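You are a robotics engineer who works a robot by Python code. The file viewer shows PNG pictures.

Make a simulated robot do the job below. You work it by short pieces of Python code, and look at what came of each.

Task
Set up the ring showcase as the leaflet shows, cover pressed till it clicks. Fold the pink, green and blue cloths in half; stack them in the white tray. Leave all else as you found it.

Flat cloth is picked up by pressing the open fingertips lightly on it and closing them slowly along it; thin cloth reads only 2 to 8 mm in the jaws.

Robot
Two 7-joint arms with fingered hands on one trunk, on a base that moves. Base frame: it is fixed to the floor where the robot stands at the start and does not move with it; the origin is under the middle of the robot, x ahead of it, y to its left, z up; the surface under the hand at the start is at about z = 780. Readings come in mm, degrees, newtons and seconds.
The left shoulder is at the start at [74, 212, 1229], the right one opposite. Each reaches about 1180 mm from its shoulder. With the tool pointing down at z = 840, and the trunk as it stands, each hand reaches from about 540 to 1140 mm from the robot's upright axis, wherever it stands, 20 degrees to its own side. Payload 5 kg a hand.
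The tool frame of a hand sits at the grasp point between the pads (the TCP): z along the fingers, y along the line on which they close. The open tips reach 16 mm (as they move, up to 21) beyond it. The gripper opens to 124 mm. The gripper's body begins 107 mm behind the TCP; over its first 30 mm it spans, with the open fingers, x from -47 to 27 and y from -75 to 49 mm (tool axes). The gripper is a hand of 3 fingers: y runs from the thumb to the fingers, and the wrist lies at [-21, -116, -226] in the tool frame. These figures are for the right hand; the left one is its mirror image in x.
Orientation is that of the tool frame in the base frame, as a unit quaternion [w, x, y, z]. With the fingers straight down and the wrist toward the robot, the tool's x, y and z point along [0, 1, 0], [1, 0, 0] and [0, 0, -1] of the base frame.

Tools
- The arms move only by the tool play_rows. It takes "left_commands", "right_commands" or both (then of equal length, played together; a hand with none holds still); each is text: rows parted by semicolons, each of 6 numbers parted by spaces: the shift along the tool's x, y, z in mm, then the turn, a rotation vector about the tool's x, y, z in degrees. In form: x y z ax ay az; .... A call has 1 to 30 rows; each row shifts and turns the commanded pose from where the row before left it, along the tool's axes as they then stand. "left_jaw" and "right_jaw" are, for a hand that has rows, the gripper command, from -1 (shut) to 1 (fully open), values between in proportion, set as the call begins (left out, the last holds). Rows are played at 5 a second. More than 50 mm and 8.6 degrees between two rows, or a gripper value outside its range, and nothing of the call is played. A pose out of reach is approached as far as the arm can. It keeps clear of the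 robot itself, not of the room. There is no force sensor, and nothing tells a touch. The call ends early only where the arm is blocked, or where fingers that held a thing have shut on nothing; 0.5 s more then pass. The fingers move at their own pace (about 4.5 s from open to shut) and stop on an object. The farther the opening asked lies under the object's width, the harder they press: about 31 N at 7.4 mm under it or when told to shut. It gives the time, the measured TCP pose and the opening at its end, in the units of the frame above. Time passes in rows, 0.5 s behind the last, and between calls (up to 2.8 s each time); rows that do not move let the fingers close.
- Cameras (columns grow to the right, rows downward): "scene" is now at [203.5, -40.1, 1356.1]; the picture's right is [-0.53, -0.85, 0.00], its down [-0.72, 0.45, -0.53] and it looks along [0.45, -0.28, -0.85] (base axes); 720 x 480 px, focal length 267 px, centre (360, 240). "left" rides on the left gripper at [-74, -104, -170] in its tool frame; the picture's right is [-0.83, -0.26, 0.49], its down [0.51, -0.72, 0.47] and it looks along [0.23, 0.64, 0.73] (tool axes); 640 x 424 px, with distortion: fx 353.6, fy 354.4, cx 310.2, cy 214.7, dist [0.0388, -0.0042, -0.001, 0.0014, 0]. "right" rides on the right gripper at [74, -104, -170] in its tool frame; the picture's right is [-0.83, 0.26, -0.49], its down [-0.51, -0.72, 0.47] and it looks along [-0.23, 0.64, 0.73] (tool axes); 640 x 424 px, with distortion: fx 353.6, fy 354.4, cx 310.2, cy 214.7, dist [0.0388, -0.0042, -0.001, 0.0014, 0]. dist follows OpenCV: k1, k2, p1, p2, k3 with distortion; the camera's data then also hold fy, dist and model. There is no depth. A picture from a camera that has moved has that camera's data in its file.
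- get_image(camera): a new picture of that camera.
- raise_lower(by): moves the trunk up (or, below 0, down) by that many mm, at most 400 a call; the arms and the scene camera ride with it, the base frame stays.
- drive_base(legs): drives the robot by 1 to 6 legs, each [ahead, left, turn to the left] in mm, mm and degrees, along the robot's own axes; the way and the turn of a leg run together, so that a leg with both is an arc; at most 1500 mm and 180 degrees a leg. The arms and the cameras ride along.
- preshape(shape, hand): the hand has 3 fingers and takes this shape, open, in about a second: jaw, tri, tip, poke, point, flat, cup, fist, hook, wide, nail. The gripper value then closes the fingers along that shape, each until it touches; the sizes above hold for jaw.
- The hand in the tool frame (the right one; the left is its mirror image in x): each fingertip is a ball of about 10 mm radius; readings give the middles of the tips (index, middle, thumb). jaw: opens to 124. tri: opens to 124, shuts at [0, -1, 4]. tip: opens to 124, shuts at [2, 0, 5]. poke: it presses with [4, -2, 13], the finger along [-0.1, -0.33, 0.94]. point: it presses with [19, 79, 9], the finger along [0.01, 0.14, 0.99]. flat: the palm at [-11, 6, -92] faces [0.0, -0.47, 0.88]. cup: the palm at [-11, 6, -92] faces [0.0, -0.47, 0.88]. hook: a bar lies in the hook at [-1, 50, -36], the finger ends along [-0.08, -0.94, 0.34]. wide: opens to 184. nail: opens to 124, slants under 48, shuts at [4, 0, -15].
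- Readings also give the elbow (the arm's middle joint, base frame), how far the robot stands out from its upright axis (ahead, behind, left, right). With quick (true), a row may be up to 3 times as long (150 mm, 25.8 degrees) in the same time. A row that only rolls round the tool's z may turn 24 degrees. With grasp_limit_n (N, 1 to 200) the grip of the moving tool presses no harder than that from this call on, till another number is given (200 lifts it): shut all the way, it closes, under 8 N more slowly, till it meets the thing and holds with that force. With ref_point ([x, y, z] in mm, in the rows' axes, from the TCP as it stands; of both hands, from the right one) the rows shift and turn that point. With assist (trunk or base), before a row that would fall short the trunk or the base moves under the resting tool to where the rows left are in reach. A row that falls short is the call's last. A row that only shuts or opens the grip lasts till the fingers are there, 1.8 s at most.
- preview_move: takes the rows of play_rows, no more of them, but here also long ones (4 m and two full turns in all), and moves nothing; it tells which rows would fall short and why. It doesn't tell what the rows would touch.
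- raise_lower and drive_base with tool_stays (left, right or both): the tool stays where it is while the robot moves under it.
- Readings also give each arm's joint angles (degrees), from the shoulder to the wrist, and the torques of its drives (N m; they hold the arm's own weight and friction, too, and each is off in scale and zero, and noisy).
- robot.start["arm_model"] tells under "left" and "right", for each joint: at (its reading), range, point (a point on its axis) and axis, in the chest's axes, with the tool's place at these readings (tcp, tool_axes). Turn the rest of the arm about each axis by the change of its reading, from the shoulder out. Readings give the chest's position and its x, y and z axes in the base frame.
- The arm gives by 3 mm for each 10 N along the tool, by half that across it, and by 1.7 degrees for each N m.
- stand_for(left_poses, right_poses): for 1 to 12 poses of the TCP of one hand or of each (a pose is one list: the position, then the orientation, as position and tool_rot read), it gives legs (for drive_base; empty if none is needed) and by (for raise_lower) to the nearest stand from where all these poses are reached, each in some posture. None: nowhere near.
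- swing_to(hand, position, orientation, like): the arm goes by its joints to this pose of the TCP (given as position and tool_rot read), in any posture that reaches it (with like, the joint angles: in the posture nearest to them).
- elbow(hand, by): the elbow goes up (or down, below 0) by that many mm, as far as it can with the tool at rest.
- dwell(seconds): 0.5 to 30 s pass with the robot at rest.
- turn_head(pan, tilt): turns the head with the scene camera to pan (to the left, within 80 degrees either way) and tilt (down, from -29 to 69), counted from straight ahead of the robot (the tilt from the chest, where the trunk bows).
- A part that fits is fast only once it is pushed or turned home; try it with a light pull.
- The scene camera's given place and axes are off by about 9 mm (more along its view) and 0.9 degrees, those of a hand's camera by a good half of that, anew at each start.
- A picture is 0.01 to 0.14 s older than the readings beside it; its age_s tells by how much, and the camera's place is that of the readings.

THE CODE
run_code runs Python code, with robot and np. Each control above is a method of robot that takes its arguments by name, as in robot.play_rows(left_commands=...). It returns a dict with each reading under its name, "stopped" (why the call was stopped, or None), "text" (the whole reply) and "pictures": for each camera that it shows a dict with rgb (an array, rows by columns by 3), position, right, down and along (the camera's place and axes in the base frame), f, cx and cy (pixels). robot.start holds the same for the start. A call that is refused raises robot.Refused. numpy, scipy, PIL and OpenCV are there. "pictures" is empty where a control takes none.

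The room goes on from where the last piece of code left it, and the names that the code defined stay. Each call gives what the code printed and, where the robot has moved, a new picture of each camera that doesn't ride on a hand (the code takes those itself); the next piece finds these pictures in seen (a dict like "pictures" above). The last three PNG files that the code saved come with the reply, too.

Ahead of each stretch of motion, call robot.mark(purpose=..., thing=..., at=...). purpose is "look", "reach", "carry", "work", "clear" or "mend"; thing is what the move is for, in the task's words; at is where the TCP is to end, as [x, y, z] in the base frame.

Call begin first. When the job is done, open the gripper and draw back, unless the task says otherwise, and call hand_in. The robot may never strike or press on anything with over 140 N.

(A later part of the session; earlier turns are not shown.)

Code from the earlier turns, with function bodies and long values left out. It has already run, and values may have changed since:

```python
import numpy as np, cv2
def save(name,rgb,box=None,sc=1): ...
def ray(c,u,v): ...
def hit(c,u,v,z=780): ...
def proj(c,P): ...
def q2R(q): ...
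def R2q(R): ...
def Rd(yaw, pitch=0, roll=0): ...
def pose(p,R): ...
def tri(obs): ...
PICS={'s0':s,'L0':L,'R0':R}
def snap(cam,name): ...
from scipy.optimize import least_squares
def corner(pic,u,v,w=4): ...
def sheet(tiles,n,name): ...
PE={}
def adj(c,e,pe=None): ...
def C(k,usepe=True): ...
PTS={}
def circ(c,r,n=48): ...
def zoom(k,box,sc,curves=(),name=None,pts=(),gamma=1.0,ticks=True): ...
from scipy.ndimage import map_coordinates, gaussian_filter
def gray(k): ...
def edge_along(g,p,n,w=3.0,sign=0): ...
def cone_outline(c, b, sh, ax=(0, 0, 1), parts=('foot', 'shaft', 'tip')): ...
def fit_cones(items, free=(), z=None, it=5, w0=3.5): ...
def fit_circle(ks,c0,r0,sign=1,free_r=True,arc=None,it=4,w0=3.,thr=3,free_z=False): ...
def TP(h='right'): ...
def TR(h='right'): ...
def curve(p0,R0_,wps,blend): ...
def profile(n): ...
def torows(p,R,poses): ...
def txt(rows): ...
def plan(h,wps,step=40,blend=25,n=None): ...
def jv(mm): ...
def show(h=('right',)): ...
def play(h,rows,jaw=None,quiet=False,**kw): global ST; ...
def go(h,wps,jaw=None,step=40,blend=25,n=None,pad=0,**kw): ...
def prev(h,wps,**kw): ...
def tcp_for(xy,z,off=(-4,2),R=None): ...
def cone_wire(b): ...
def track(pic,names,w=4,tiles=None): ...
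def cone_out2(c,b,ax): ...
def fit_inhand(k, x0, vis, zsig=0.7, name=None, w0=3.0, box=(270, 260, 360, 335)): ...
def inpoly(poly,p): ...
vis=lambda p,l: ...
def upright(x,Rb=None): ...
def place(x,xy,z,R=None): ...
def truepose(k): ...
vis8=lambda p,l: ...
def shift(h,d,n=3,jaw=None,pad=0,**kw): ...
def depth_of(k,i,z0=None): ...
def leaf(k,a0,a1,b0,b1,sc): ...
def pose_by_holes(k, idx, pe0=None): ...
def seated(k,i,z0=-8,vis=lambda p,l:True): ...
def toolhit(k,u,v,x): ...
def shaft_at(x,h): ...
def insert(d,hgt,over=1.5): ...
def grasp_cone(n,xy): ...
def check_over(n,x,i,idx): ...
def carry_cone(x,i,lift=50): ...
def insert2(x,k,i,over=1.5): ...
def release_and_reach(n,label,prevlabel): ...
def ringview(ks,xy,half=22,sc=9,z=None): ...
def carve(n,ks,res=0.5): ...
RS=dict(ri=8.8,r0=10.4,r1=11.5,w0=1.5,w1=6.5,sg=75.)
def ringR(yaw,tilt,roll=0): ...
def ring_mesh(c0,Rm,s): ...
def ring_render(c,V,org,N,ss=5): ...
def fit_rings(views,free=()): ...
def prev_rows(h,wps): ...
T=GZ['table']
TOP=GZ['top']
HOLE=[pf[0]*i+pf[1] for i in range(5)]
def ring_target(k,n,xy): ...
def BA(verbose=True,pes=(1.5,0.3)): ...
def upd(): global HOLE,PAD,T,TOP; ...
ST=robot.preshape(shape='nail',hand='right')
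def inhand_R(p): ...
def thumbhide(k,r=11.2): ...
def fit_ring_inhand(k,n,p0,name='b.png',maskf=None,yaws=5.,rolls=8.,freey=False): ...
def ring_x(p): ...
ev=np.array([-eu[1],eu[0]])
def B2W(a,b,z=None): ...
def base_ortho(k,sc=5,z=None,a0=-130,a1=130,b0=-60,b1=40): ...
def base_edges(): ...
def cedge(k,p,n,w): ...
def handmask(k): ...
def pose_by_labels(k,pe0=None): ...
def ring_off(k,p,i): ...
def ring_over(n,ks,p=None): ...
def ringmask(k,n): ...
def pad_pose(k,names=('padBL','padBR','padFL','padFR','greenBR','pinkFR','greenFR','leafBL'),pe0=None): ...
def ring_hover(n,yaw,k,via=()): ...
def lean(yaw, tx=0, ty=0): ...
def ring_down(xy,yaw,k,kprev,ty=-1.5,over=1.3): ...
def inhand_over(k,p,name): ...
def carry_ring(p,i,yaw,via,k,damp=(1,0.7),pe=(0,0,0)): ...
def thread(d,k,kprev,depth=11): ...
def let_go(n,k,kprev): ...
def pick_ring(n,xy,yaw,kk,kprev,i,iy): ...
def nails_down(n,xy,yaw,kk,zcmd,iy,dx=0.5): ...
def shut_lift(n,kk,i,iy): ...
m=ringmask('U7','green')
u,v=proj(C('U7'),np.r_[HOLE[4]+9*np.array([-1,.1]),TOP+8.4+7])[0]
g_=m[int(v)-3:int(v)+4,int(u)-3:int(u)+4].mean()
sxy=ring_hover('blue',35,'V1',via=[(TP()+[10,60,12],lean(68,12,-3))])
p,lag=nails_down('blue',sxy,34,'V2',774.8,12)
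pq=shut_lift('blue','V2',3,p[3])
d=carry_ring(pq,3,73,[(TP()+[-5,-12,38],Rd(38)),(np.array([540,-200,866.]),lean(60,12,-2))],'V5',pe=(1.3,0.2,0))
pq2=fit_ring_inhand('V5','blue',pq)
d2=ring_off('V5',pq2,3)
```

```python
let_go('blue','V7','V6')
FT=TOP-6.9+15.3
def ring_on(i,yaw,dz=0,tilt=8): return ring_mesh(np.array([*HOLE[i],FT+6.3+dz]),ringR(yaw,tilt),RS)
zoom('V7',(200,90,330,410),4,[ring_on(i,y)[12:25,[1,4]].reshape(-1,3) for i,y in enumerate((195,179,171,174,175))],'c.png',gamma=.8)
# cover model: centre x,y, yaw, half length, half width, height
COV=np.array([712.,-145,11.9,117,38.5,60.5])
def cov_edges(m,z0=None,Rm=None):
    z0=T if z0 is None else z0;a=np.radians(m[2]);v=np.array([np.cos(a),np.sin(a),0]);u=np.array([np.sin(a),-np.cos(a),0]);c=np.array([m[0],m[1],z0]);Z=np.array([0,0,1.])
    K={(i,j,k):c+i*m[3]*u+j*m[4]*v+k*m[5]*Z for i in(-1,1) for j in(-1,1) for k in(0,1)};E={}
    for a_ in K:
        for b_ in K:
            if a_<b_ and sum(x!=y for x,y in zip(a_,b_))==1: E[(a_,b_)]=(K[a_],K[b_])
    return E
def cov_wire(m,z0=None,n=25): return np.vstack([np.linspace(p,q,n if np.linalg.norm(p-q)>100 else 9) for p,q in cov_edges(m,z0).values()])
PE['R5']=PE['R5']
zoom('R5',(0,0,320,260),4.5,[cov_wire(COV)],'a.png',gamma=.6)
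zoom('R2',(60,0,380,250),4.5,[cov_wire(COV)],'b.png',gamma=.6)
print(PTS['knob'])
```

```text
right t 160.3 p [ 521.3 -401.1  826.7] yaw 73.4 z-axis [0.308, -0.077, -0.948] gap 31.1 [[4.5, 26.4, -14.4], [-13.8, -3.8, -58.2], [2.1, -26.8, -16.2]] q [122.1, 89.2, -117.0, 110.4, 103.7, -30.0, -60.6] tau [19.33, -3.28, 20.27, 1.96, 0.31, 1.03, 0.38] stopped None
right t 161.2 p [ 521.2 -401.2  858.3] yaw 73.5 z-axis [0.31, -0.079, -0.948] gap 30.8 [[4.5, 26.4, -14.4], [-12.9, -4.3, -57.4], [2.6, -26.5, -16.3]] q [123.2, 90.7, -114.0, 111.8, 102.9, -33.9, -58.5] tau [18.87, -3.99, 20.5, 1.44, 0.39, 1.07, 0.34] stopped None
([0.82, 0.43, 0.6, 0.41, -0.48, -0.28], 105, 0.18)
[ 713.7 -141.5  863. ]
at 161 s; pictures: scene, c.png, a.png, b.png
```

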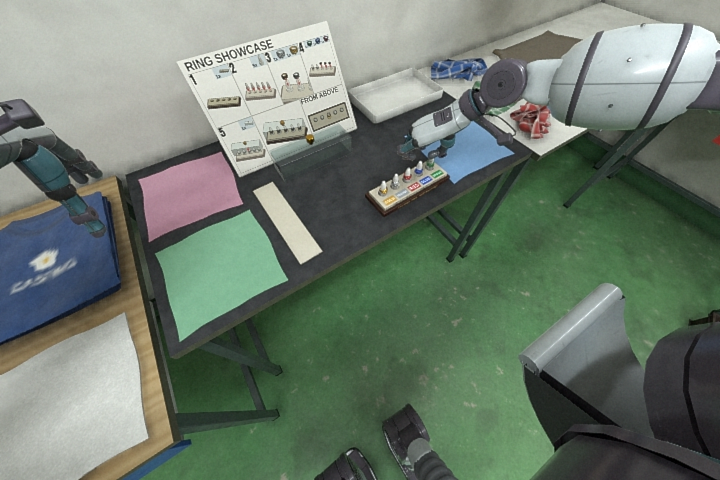

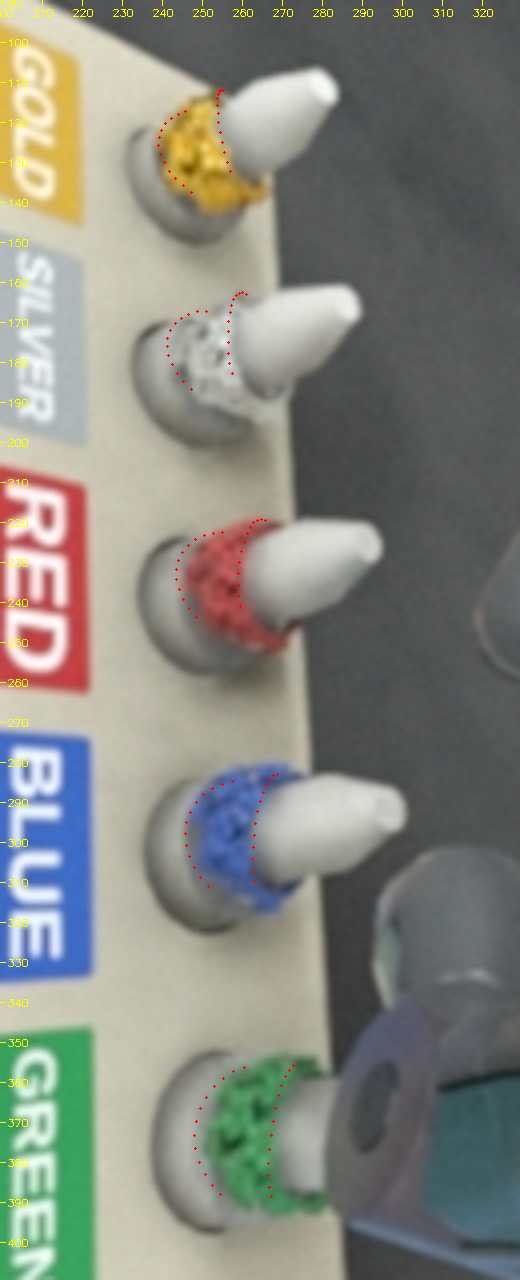

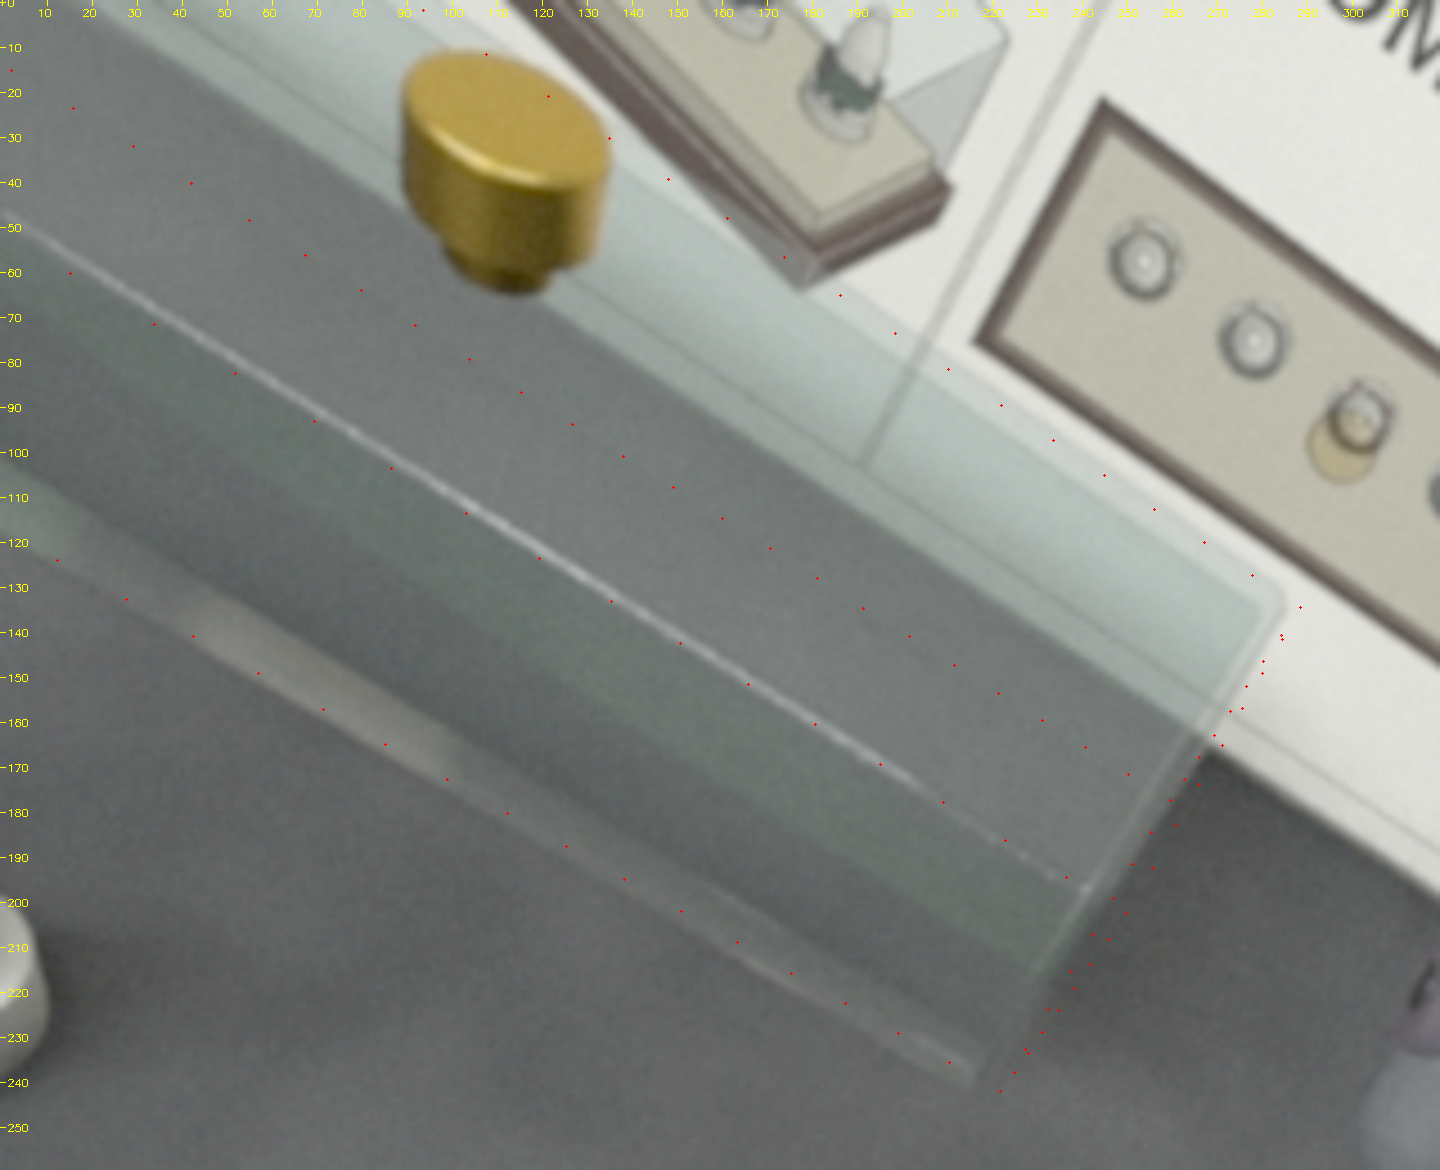

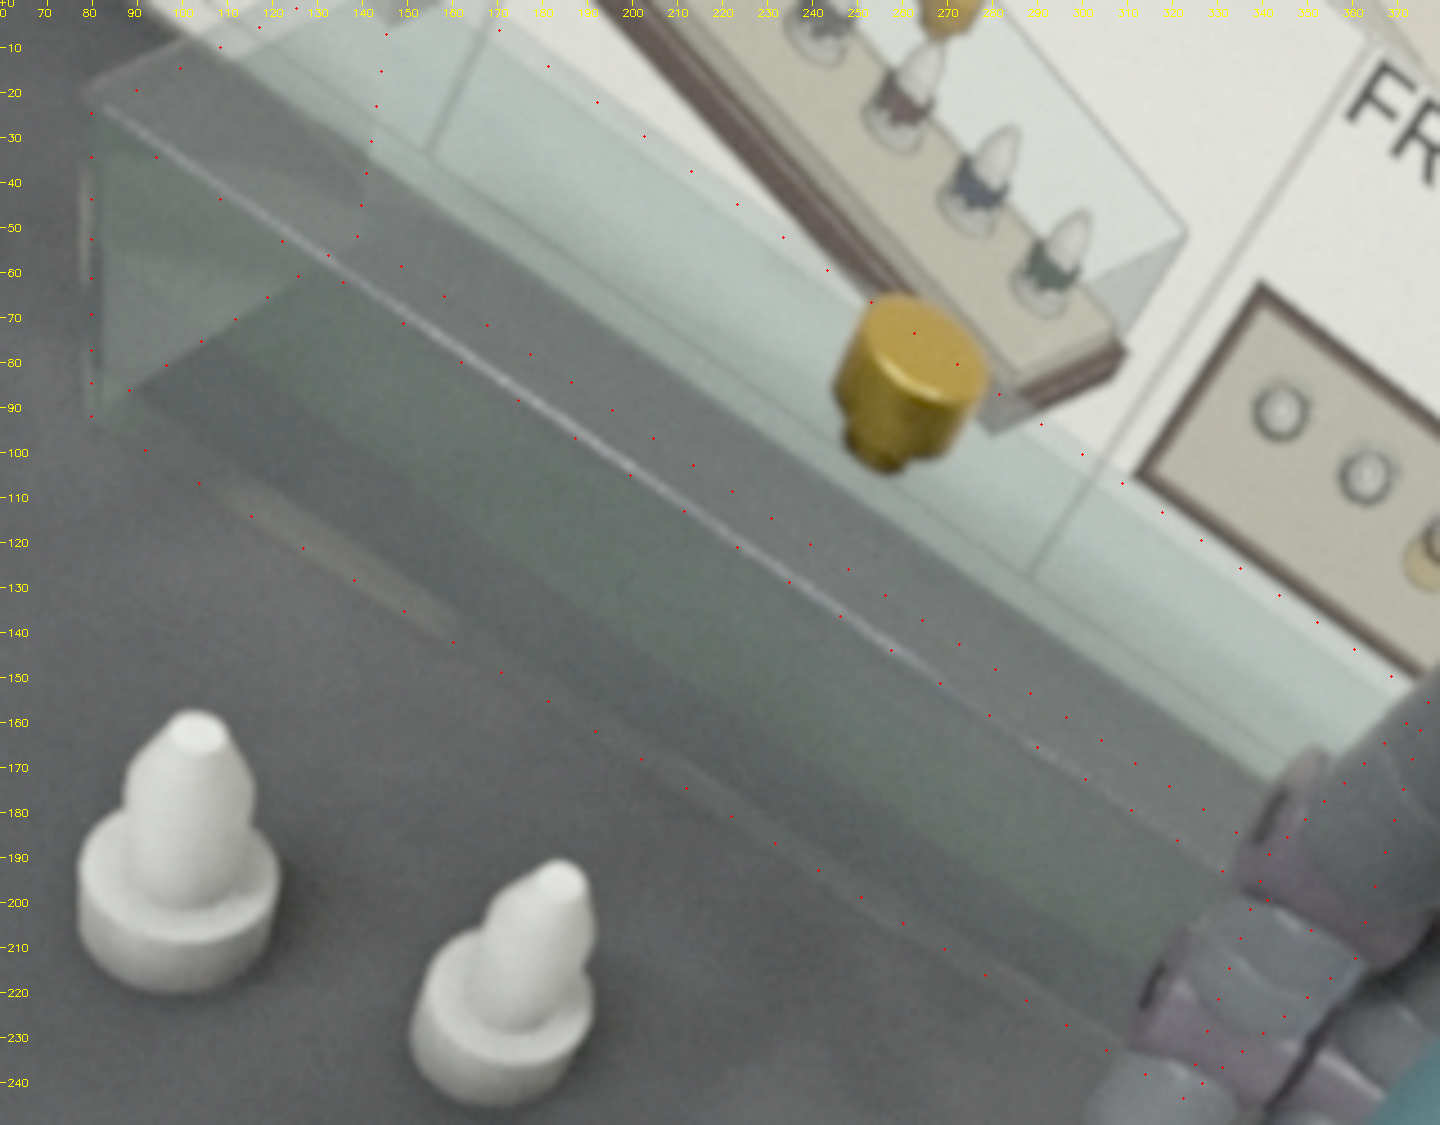

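```python
def knob_outline(c,k):
    x,y,z1,r,z0=k;v=c['position'][:2]-[x,y];az=np.arctan2(v[1],v[0]);dist=np.linalg.norm(v);P=[];Q=[]
    pt=lambda z,a:np.array([x+r*np.cos(az+a),y+r*np.sin(az+a),z])
    for a in np.radians(np.arange(105,256,10)): P.append(pt(z1,a));Q.append(pt(z1,a+.01))
    for a in np.radians([-80,-70,-60,60,70,80]): P.append(pt(z0,a));Q.append(pt(z0,a+.01))
    a0=np.arccos(r/dist)
    for f in(.25,.5,.75):
        for s_ in(1,-1): P.append(pt(z0+(z1-z0)*f,s_*a0));Q.append(pt(z0+(z1-z0)*f+.1,s_*a0))
    uv=proj(c,P);t=proj(c,Q)-uv;n=np.stack([t[:,1],-t[:,0]],1);n/=np.linalg.norm(n,axis=1)[:,None];n*=np.sign(((uv-proj(c,[x,y,(z0+z1)/2]))*n).sum(1))[:,None]
    return uv,n,np.array(P)
def fit_knob(ks,k0,free=(0,1,2,3,4)):
    k=np.array(k0,float);free=list(free)
    for j in range(4):
        E=[]
        for kk in ks:
            im=np.asarray(PICS[kk]['rgb']).astype(float);g=(im[...,0]-im[...,2])/(im.sum(2)+30)*400
            uv,n,_=knob_outline(C(kk),k);e=[edge_along(g,p,nn,4 if j<2 else 1.5,-1) for p,nn in zip(uv,n)]
            E.append((np.array([a is not None and b>8 and 3<p[0]<636 and 3<p[1]<420 for (a,b),p in zip(e,uv)]),uv+n*np.array([a or 0 for a,b in e])[:,None],n))
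        def f(x):
            k2=k.copy();k2[free]=x;return np.concatenate([((knob_outline(C(kk),k2)[0]-e[1])*e[2]).sum(1)[e[0]] for kk,e in zip(ks,E)])
        so=least_squares(f,k[free],loss='soft_l1',f_scale=.3);k[free]=so.x
    print('knob',np.round(k-[0,0,T,0,T],2).tolist(),len(so.fun),round(np.std(so.fun),2));return k
KN=fit_knob(['R1','R2','R3','R5','P1'],[713.7,-141.5,863,11,849])
def line_pts(k,p,q,kind,w=3,n=40,thr=1.0,hide=True):
    c=C(k);g=gray(k);P=np.linspace(p,q,n);uv=proj(c,P);t=proj(c,P+(q-p)*1e-3)-uv;nn=np.stack([t[:,1],-t[:,0]],1);nn/=np.linalg.norm(nn,axis=1)[:,None];out=[];hm=handmask(k)
    for p_,n_ in zip(uv,nn):
        if not(6<p_[0]<633 and 6<p_[1]<417) or (hide and hm[int(p_[1]),int(p_[0])]): continue
        s_=np.arange(-w-2,w+2.01,.25);tt=np.array([-n_[1],n_[0]])
        v=np.mean([map_coordinates(g,[p_[1]+s_*n_[1]+o*tt[1],p_[0]+s_*n_[0]+o*tt[0]],order=1,mode='nearest') for o in np.arange(-4,4.1)],0)
        d=-gaussian_filter(v,3,order=2)*16 if kind=='ridge' else np.abs(gaussian_filter(v,2.5,order=1))*4
        i=8+np.argmax(d[8:-8])
        if i<=8 or i>=len(d)-9 or d[i]<thr: continue
        out.append(p_+n_*(s_[i]+.125*(d[i-1]-d[i+1])/(d[i-1]-2*d[i]+d[i+1])))
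    return np.array(out)
def fit_line(k,p,q,kind,w=3,thr=1.0,hide=True):
    uv=line_pts(k,p,q,kind,w,thr=thr,hide=hide)
    if len(uv)<6: return None
    P=np.array([hit(C(k),u,v,p[2])[:2] for u,v in uv]);e=(q-p)[:2]/np.linalg.norm(q-p);n=np.array([-e[1],e[0]]);mid=(p+q)[:2]/2;a=(P-mid)@e;b=(P-mid)@n
    so=least_squares(lambda x:x[0]+x[1]*a-b,[np.median(b),0],loss='cauchy',f_scale=.15)
    return dict(off=round(so.x[0],2),ang=round(np.degrees(so.x[1]),2),n=int((np.abs(so.fun)<.3).sum()),span=(int(a.min()),int(a.max())))
COV=np.array([KN[0],KN[1],11.9,117,38.7,61.])
E=cov_edges(COV)
for k in('R1','R2','R3','R5','R18','HA','HC'):
    print(k,'front',fit_line(k,*E[((-1,-1,1),(1,-1,1))],'ridge',w=4),'back',fit_line(k,*E[((-1,1,1),(1,1,1))],'step',w=3))
```

```text
knob [711.29, -143.31, 86.42, 10.91, 72.96] 116 0.44
R1 front {'off': np.float64(1.37), 'ang': np.float64(-0.94), 'n': 36, 'span': (-93, 117)} back {'off': np.float64(3.08), 'ang': np.float64(-0.98), 'n': 5, 'span': (-51, 38)}
R2 front {'off': np.float64(1.32), 'ang': np.float64(-0.72), 'n': 28, 'span': (-117, 92)} back {'off': np.float64(3.24), 'ang': np.float64(-0.64), 'n': 18, 'span': (-69, 105)}
R3 front {'off': np.float64(1.59), 'ang': np.float64(-0.89), 'n': 25, 'span': (-76, 117)} back {'off': np.float64(3.43), 'ang': np.float64(-0.92), 'n': 13, 'span': (-21, 99)}
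R5 front {'off': np.float64(1.94), 'ang': np.float64(-1.05), 'n': 21, 'span': (-27, 110)} back {'off': np.float64(2.23), 'ang': np.float64(-0.06), 'n': 8, 'span': (-27, 117)}
R18 front {'off': np.float64(-1.13), 'ang': np.float64(-1.64), 'n': 15, 'span': (-117, -15)} back {'off': np.float64(1.24), 'ang': np.float64(-1.25), 'n': 10, 'span': (-117, 2)}
HA front {'off': np.float64(-2.38), 'ang': np.float64(-2.05), 'n': 10, 'span': (-116, -56)} back {'off': np.float64(0.8), 'ang': np.float64(-1.45), 'n': 9, 'span': (-116, -45)}
HC front {'off': np.float64(-0.41), 'ang': np.float64(-1.05), 'n': 20, 'span': (-117, 8)} back {'off': np.float64(3.27), 'ang': np.float64(0.12), 'n': 6, 'span': (-111, 8)}
at 161 s; pictures: none, as the robot has not moved
```

```python
FRONT=((-1,-1,1),(1,-1,1));BACK=((-1,1,1),(1,1,1));LEFTT=((-1,-1,1),(-1,1,1));RIGHTT=((1,-1,1),(1,1,1));FBOT=((-1,-1,0),(1,-1,0))
def line_res(c,p,q,uv):
    D=np.array([ray(c,u,v) for u,v in uv]);n=np.cross(p-c['position'],q-c['position']);n/=np.linalg.norm(n);return D@n*354
COV=np.array([KN[0],KN[1],11.1,117,38.7,63.5]);ins=0.5
for it in range(2):
    E=cov_edges(COV);L_=[]
    for k in('R1','R2','R3','R5','R18','R19','HA','GA','HC'):
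        for e,kind in((FRONT,'ridge'),(BACK,'step')):
            uv=line_pts(k,*E[e],kind,2.5 if it==0 else 1.5,thr=1.2)
            if len(uv)>4: L_.append((k,e,uv))
    def f(x):
        m=np.array([x[0],x[1],x[2],117,x[3],x[4]]);E=cov_edges(m);m2=m.copy();m2[4]-=ins;m2[5]-=.2;E2=cov_edges(m2)
        return np.concatenate([line_res(C(k),*(E2 if e==FRONT else E)[e],uv) for k,e,uv in L_]+[(x[:2]-KN[:2])*3])
    so=least_squares(f,COV[[0,1,2,4,5]],loss='cauchy',f_scale=.3);COV[[0,1,2,4,5]]=so.x;print(np.round(so.x,2).tolist(),np.median(np.abs(so.fun)))
E=cov_edges(COV)
for k in('R1','R2','R3','R5','R18','HA','HC'):
    print(k,'front',fit_line(k,*E[FRONT],'ridge',w=2.5),'back',fit_line(k,*E[BACK],'step',w=2))
zoom('R5',(150,100,320,260),7,[cov_wire(COV,n=40)],'a.png',gamma=.6)
zoom('HA',(200,60,360,220),7,[cov_wire(COV,n=40)],'b.png',gamma=.6)
```

```text
[715.92, -143.31, 11.05, 40.19, 58.94] 0.13181361152278595
[716.68, -143.31, 11.05, 40.33, 58.21] 0.1657626639137082
R1 front {'off': np.float64(0.54), 'ang': np.float64(-0.08), 'n': 36, 'span': (-93, 116)} back {'off': np.float64(-0.26), 'ang': np.float64(-0.16), 'n': 5, 'span': (-50, 39)}
R2 front {'off': np.float64(0.6), 'ang': np.float64(0.14), 'n': 29, 'span': (-117, 87)} back {'off': np.float64(0.43), 'ang': np.float64(0.19), 'n': 21, 'span': (-93, 105)}
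R3 front {'off': np.float64(0.3), 'ang': np.float64(-0.02), 'n': 26, 'span': (-81, 104)} back {'off': np.float64(0.09), 'ang': np.float64(-0.03), 'n': 9, 'span': (-57, 38)}
R5 front {'off': np.float64(0.44), 'ang': np.float64(-0.2), 'n': 21, 'span': (-33, 110)} back {'off': np.float64(0.09), 'ang': np.float64(-0.13), 'n': 16, 'span': (-33, 110)}
R18 front {'off': np.float64(-1.77), 'ang': np.float64(-0.76), 'n': 16, 'span': (-116, -15)} back {'off': np.float64(-1.53), 'ang': np.float64(-0.47), 'n': 10, 'span': (-116, -3)}
HA front {'off': np.float64(-3.32), 'ang': np.float64(-1.36), 'n': 9, 'span': (-117, -57)} back {'off': np.float64(-1.15), 'ang': np.float64(-0.15), 'n': 8, 'span': (-117, -51)}
HC front {'off': np.float64(-0.16), 'ang': np.float64(-0.18), 'n': 19, 'span': (-117, 8)} back {'off': np.float64(-1.33), 'ang': np.float64(-0.69), 'n': 9, 'span': (-111, 2)}
at 161 s; pictures: a.png, b.png
```

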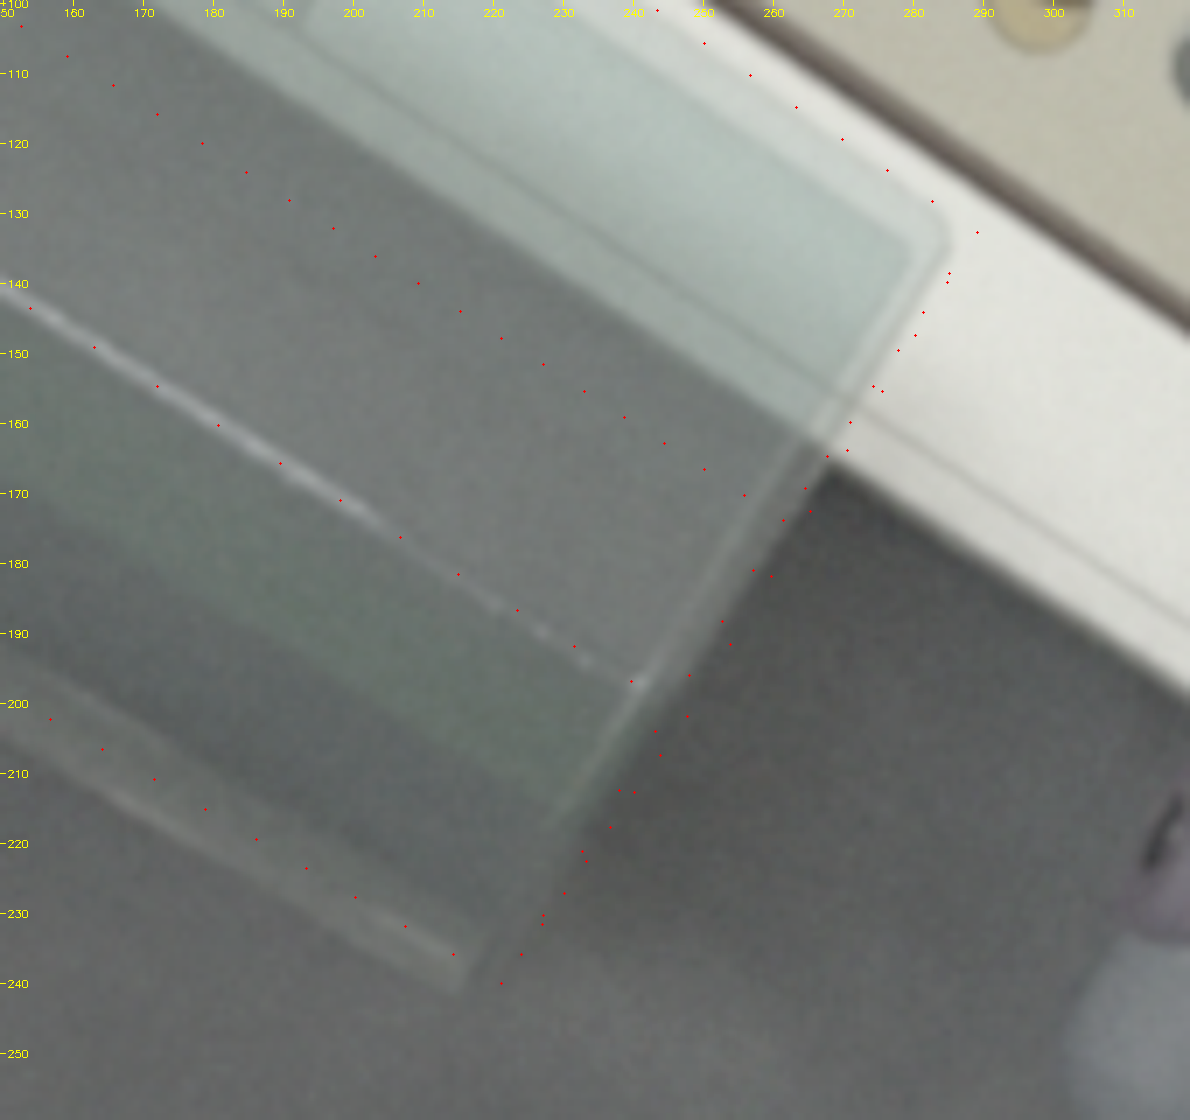

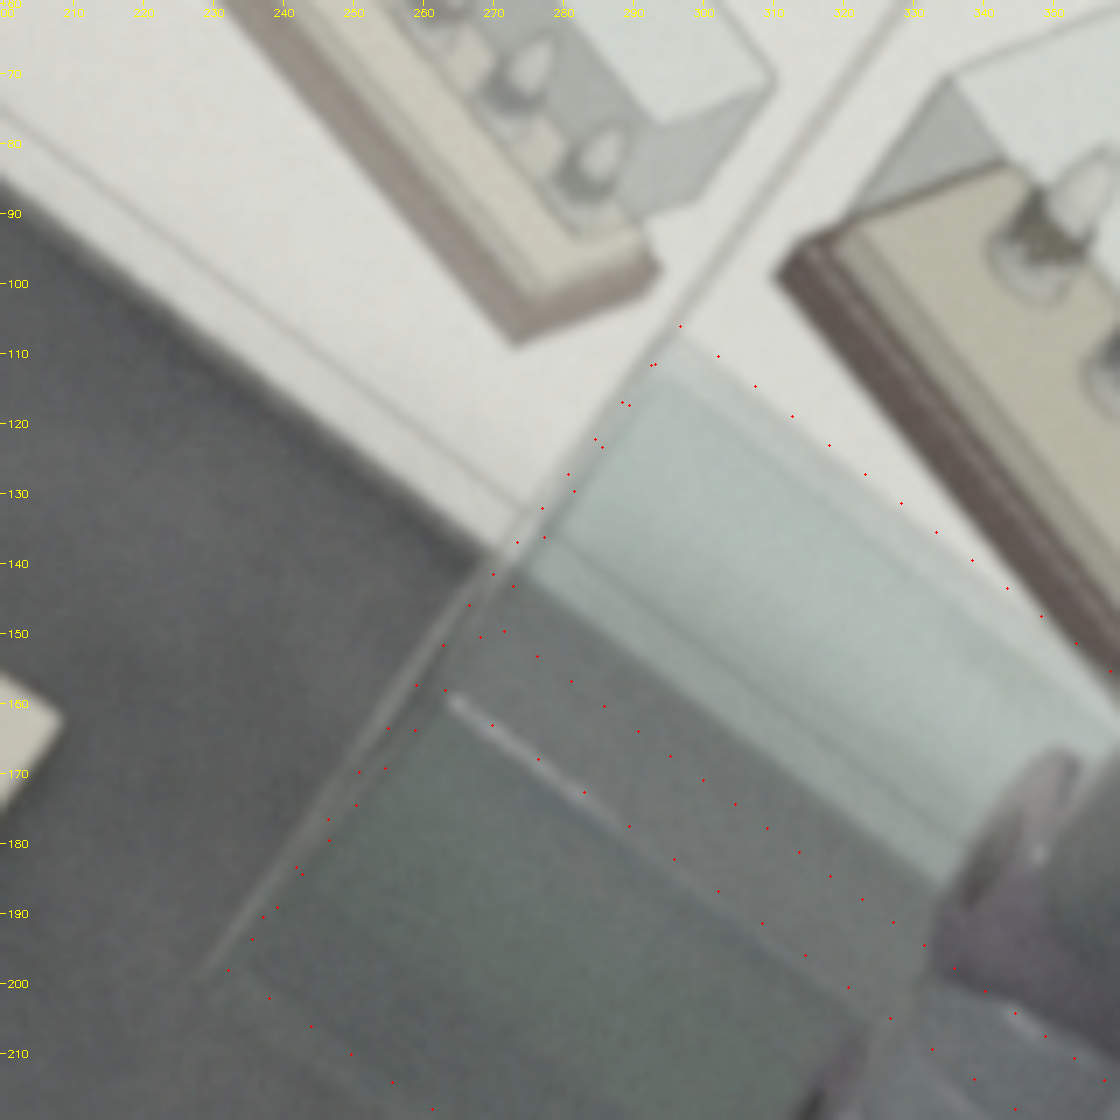

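```python
print('base yaw',np.degrees(np.arctan2(ev[1],ev[0])),B2W(0,-11.1))
KXY=np.array([713.,-142.3]);OFFK=np.array([-3.6,1.0,0])
RK=lean(11.05,2.0,-2.5)
robot.mark(purpose='reach',thing='cover knob',at=(np.r_[KXY,T+78]-RK@OFFK).tolist())
go('right',[(TP()+[5,15,30],lean(68,12,-2)),(np.array([600,-300,915.]),Rd(40))],step=40,blend=20)
ST=robot.preshape(shape='jaw',hand='right')
go('right',[(np.r_[KXY,912]-RK@OFFK+[-15,-5,0],RK),(np.r_[KXY,890]-RK@OFFK,RK)],jaw=40,n=14,blend=15)
snap('right','K1');save('r.png',PICS['K1']['rgb'],None,2)
```

```text
base yaw 13.153558601046925 [ 493.1 -361.6  804.8]
right t 163.3 p [ 600.5 -300.8  916.4] yaw 39.7 z-axis [-0.002, 0.005, -1.0] gap 30.8 [[4.5, 26.4, -14.4], [-12.9, -4.3, -57.4], [2.6, -26.5, -16.3]] q [129.7, 75.5, -114.4, 107.0, 86.7, -39.7, 4.3] tau [27.66, -6.65, 22.1, 0.87, 0.01, 1.32, 0.24] stopped None
right t 167.4 p [ 711.3 -139.3  890.6] yaw 11.0 z-axis [0.051, -0.026, -0.998] gap 40.6 [[7.5, 29.2, 4.6], [-15.8, 29.6, 5.9], [-0.7, -31.4, 3.6]] q [124.1, 50.3, -112.5, 98.0, 52.4, -50.8, 66.3] tau [39.43, -2.77, 22.34, -0.13, -1.1, 0.73, 0.36] stopped None
at 167 s; pictures: scene, r.png
```

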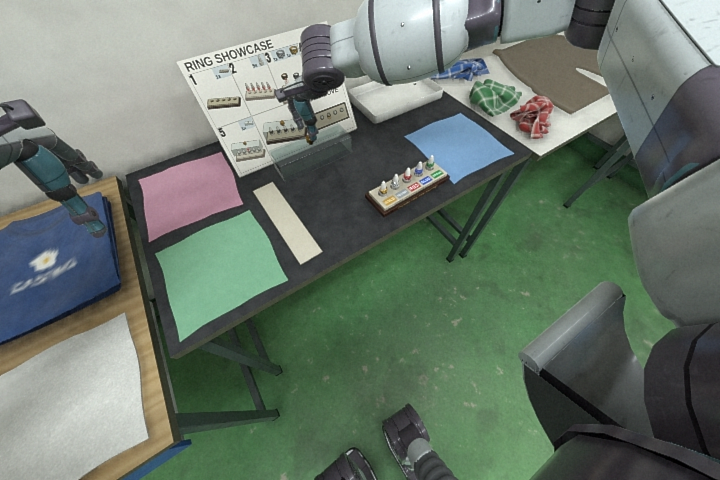

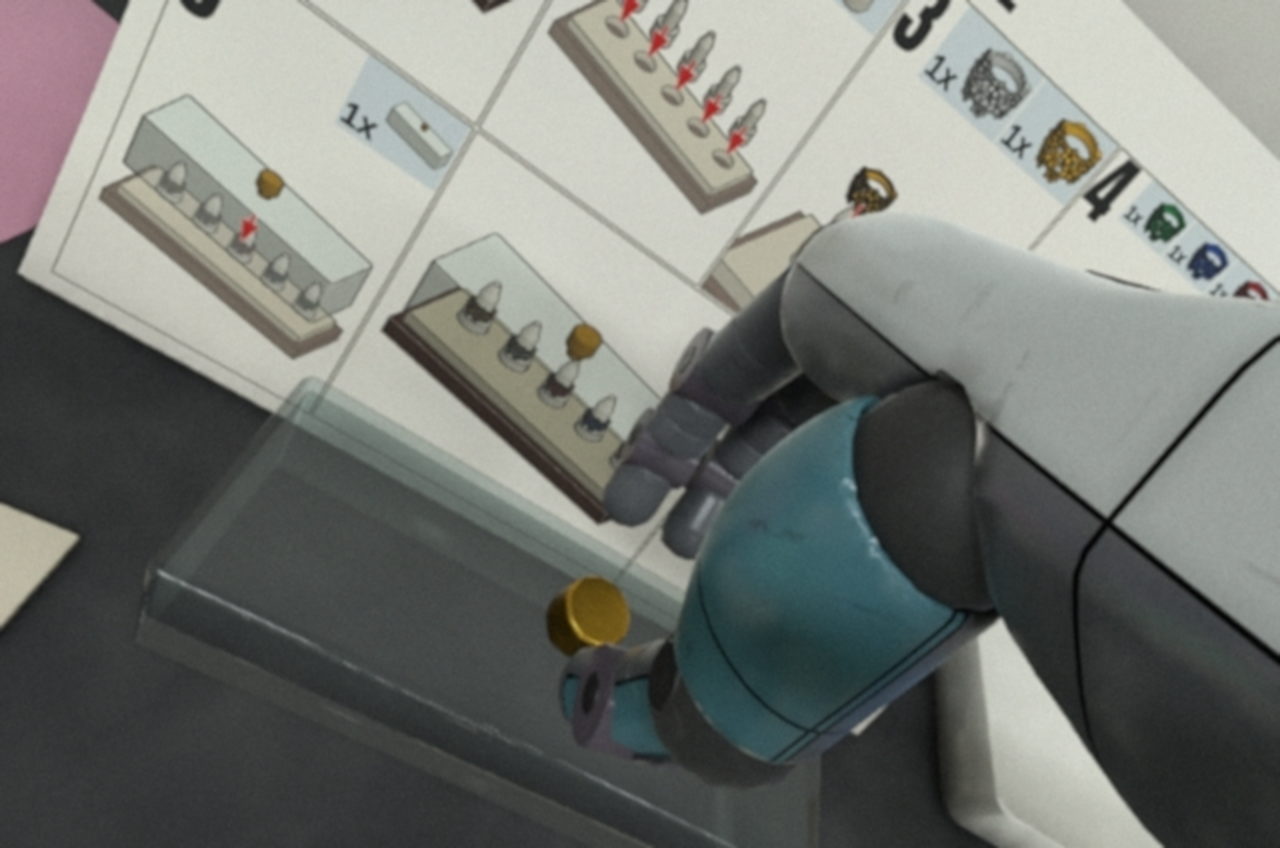

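```python
import inspect
print(ST['text'][:1500] if 'text' in ST else ST.keys())
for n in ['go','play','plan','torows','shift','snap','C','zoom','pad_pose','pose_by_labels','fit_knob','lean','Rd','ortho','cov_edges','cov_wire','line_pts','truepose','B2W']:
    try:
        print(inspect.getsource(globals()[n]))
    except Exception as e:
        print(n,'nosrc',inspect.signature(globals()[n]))
print(KN,COV,KXY,OFFK)
from PIL import Image
Image.fromarray(PICS['K1']['rgb']).resize((1280,848),Image.LANCZOS).save('k1.png')
```

```text
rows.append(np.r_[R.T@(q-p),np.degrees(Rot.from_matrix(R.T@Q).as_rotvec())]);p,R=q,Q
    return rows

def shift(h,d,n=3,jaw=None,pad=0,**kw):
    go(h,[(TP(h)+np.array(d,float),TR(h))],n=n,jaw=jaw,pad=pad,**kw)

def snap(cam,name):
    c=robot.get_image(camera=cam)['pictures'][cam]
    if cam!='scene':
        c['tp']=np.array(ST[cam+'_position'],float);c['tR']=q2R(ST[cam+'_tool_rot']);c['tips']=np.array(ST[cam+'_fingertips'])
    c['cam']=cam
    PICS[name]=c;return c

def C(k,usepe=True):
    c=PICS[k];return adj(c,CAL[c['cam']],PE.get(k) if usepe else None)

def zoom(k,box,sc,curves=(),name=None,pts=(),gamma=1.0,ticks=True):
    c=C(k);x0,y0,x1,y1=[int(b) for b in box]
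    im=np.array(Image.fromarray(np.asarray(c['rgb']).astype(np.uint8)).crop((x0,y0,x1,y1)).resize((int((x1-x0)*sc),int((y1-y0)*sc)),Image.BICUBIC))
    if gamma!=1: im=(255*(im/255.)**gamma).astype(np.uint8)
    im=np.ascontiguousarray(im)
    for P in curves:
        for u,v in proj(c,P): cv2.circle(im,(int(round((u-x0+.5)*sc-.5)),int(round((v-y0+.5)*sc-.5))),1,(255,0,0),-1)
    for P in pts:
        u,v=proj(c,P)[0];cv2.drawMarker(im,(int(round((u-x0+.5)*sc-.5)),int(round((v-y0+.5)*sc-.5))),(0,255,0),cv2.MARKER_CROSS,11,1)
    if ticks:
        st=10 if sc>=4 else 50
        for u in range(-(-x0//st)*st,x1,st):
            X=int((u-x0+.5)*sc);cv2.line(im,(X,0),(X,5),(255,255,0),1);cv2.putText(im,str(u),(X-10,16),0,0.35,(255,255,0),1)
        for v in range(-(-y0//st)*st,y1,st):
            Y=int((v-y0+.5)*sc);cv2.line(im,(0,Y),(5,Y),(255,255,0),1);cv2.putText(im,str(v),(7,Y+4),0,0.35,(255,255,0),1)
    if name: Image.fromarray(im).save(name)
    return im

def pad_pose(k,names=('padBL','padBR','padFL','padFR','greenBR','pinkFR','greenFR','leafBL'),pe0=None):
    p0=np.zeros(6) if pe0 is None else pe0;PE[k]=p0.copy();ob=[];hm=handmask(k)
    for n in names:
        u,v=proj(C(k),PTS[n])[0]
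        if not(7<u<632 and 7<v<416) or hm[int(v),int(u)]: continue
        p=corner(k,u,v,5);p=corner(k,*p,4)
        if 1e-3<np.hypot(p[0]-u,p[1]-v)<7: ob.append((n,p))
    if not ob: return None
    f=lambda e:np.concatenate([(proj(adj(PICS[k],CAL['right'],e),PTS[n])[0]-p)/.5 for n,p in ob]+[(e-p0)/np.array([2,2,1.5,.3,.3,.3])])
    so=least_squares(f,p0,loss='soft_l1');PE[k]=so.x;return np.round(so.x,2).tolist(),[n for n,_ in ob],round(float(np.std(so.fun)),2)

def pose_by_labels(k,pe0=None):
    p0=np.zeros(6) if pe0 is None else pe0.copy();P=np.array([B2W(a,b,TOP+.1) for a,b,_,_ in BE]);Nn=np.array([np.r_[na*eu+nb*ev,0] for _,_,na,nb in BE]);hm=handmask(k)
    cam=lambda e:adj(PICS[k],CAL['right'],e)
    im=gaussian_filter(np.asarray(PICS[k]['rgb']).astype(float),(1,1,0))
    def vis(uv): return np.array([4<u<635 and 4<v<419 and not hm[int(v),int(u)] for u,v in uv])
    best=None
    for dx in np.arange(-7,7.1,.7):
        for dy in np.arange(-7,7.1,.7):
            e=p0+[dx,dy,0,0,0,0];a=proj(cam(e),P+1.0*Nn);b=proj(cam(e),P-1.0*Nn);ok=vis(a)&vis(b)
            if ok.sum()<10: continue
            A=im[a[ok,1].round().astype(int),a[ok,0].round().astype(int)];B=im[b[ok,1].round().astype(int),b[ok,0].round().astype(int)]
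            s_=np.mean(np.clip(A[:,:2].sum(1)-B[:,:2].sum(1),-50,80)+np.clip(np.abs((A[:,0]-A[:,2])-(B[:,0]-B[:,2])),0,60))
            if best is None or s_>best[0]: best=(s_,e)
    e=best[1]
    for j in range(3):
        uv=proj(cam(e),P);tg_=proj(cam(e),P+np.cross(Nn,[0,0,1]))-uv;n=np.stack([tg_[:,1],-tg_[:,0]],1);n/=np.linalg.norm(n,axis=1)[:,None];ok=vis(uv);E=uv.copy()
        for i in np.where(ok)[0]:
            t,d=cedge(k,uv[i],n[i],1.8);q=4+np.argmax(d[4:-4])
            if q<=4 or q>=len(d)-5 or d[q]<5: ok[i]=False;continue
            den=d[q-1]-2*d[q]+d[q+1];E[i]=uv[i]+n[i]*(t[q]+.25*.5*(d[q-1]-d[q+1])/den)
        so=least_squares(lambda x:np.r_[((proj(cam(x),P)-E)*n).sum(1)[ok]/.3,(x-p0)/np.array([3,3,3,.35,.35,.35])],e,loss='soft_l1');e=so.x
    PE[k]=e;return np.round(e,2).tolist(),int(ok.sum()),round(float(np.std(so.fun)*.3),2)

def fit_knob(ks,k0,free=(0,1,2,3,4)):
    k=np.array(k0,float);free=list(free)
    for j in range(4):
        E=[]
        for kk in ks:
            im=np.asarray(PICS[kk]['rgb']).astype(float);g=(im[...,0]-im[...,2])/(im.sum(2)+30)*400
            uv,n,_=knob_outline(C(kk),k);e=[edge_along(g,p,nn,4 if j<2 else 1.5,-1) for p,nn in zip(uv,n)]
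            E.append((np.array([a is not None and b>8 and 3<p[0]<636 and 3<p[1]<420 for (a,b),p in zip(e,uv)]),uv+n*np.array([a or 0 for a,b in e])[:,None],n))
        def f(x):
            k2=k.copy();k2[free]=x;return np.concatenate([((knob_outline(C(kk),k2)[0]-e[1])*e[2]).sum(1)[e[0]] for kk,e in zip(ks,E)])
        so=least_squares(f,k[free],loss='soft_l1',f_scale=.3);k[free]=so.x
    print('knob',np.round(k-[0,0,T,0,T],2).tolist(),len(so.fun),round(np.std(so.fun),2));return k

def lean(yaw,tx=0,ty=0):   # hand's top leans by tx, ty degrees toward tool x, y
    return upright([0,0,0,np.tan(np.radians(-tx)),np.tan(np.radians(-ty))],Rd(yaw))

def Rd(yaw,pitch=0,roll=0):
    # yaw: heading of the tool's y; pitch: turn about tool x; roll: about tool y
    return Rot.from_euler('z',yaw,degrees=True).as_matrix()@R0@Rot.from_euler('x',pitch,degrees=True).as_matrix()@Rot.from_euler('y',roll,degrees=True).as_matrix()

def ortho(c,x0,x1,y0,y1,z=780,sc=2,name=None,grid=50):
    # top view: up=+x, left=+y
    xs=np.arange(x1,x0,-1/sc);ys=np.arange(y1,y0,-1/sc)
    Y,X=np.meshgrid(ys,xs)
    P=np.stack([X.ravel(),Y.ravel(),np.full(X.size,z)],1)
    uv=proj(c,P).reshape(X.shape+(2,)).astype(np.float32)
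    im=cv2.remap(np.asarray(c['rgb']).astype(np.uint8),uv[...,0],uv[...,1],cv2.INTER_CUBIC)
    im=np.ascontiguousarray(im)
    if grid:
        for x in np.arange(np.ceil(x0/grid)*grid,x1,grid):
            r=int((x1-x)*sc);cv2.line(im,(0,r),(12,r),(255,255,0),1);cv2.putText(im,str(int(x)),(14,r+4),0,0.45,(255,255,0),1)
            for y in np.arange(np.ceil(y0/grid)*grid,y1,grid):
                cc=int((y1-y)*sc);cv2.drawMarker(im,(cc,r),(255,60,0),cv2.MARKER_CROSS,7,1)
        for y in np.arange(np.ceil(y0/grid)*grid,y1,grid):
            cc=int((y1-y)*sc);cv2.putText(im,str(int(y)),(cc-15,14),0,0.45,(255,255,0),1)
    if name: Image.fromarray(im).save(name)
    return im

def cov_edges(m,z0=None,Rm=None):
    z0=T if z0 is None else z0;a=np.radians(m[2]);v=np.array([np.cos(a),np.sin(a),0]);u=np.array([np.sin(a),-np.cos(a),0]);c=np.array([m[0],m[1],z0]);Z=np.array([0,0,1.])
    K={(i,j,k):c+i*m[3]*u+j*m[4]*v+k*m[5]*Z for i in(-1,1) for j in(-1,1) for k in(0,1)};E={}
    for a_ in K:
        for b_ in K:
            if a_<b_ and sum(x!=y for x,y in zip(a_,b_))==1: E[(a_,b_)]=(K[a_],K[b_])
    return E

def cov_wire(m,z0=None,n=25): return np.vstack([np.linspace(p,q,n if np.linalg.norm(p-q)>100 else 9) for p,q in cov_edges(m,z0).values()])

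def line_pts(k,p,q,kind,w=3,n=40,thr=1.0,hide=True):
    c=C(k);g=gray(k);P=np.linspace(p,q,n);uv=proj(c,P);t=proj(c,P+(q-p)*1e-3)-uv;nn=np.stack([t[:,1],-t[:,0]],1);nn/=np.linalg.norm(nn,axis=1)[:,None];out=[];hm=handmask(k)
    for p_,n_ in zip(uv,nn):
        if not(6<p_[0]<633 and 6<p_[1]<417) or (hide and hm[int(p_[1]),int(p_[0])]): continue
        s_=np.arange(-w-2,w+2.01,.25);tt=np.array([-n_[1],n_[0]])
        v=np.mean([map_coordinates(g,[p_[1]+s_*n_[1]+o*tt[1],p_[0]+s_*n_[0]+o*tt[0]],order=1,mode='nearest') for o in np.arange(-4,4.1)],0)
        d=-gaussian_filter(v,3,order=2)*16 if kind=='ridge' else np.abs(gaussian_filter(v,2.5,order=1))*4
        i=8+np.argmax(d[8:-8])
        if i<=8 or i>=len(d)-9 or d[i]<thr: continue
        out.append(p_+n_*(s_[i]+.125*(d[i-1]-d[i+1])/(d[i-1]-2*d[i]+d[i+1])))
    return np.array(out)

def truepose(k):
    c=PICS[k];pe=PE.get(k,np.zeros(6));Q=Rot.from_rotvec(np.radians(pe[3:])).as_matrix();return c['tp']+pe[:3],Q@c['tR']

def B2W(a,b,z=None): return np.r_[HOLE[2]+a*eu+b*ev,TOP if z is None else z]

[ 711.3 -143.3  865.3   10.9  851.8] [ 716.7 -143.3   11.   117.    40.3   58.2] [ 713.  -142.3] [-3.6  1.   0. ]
at 167 s; pictures: k1.png
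```

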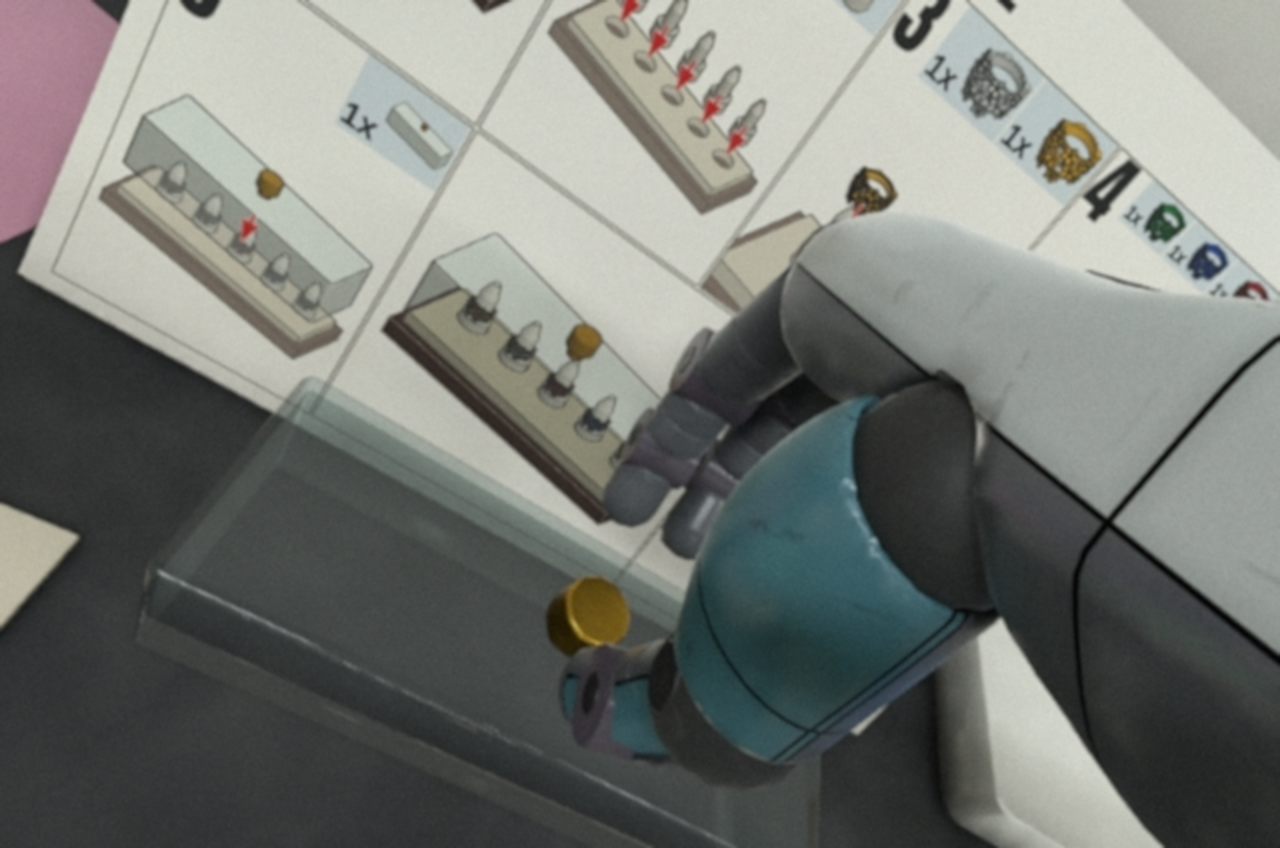

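```python
print(list(PICS.keys()))
print({k:np.round(v,2).tolist() for k,v in list(PE.items())[-8:]})
print(pad_pose('K1'))
print(ST['right_fingertips'],TP('right'))
k1=fit_knob(['K1'],KN,free=(0,1))
zoom('K1',(50,170,420,424),3.4,curves=[cov_wire(COV)],name='a.png',gamma=.6)
zoom('K1',(255,270,335,350),12,name='b.png',gamma=.6,pts=[[k1[0],k1[1],k1[2]]])
```

```text
['s0', 'L0', 'R0', 's1', 'L1', 'R1', 'R2', 's2', 'R3', 's3', 'R4', 's4', 'R5', 'R6', 'R7', 's5', 'R8', 'R9', 'R10', 'R11', 'R12', 'R13', 'R14', 'R15', 'R16', 'R17', 's6', 'R18', 'R19', 'R20', 'R21', 'R22', 'HC', 'GC', 'IC', 'OC', 'HA', 'GA', 'IA', 'OA', 'HE', 'GE', 'IE', 'OE', 'X', 'P0', 's7', 'P1', 's8', 'P2', 'P3', 'P4', 'P5', 'P6', 'P7', 'P8', 'P9', 'P10', 'P11', 'P12', 'P13', 's9', 'S1', 'S2', 'S3', 'S4', 'S5', 'S6', 'S7', 'Q1', 'Q2a', 'Q2b', 'Q2c', 'Q3', 'Q4a', 'Q4b', 'Q4c', 'Q5', 'Q6', 'Q7', 'U1', 'U2a', 'U2b', 'U2c', 'U5', 'U6', 'U7', 'V1', 'V2a', 'V2b', 'V2c', 'V5', 'V6', 'V7', 'K1']
{'U1': [0.0, 0.0, 0.0, 0.0, 0.0, 0.0], 'U5': [1.32, -0.25, 0.97, 0.4, -0.4, -0.36], 'U6': [1.24, -0.16, 0.67, 0.48, -0.58, -0.36], 'U7': [0.84, -0.13, 0.91, 0.42, -0.6, -0.35], 'V1': [1.2, -2.37, -0.03, 0.01, 0.03, -0.17], 'V5': [1.81, -0.25, 0.53, 0.35, -0.24, -0.26], 'V6': [1.24, 0.17, 0.29, 0.38, -0.37, -0.31], 'V7': [0.82, 0.43, 0.6, 0.41, -0.48, -0.28]}
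([0.04, -1.57, -1.11, -0.31, 0.02, -0.19], ['padBR', 'leafBL'], 0.46)
[[7.5, 29.2, 4.6], [-15.8, 29.6, 5.9], [-0.7, -31.4, 3.6]] [ 711.3 -139.3  890.6]
knob [710.93, -141.74, 86.42, 10.91, 72.96] 21 0.45
at 167 s; pictures: a.png, b.png
```

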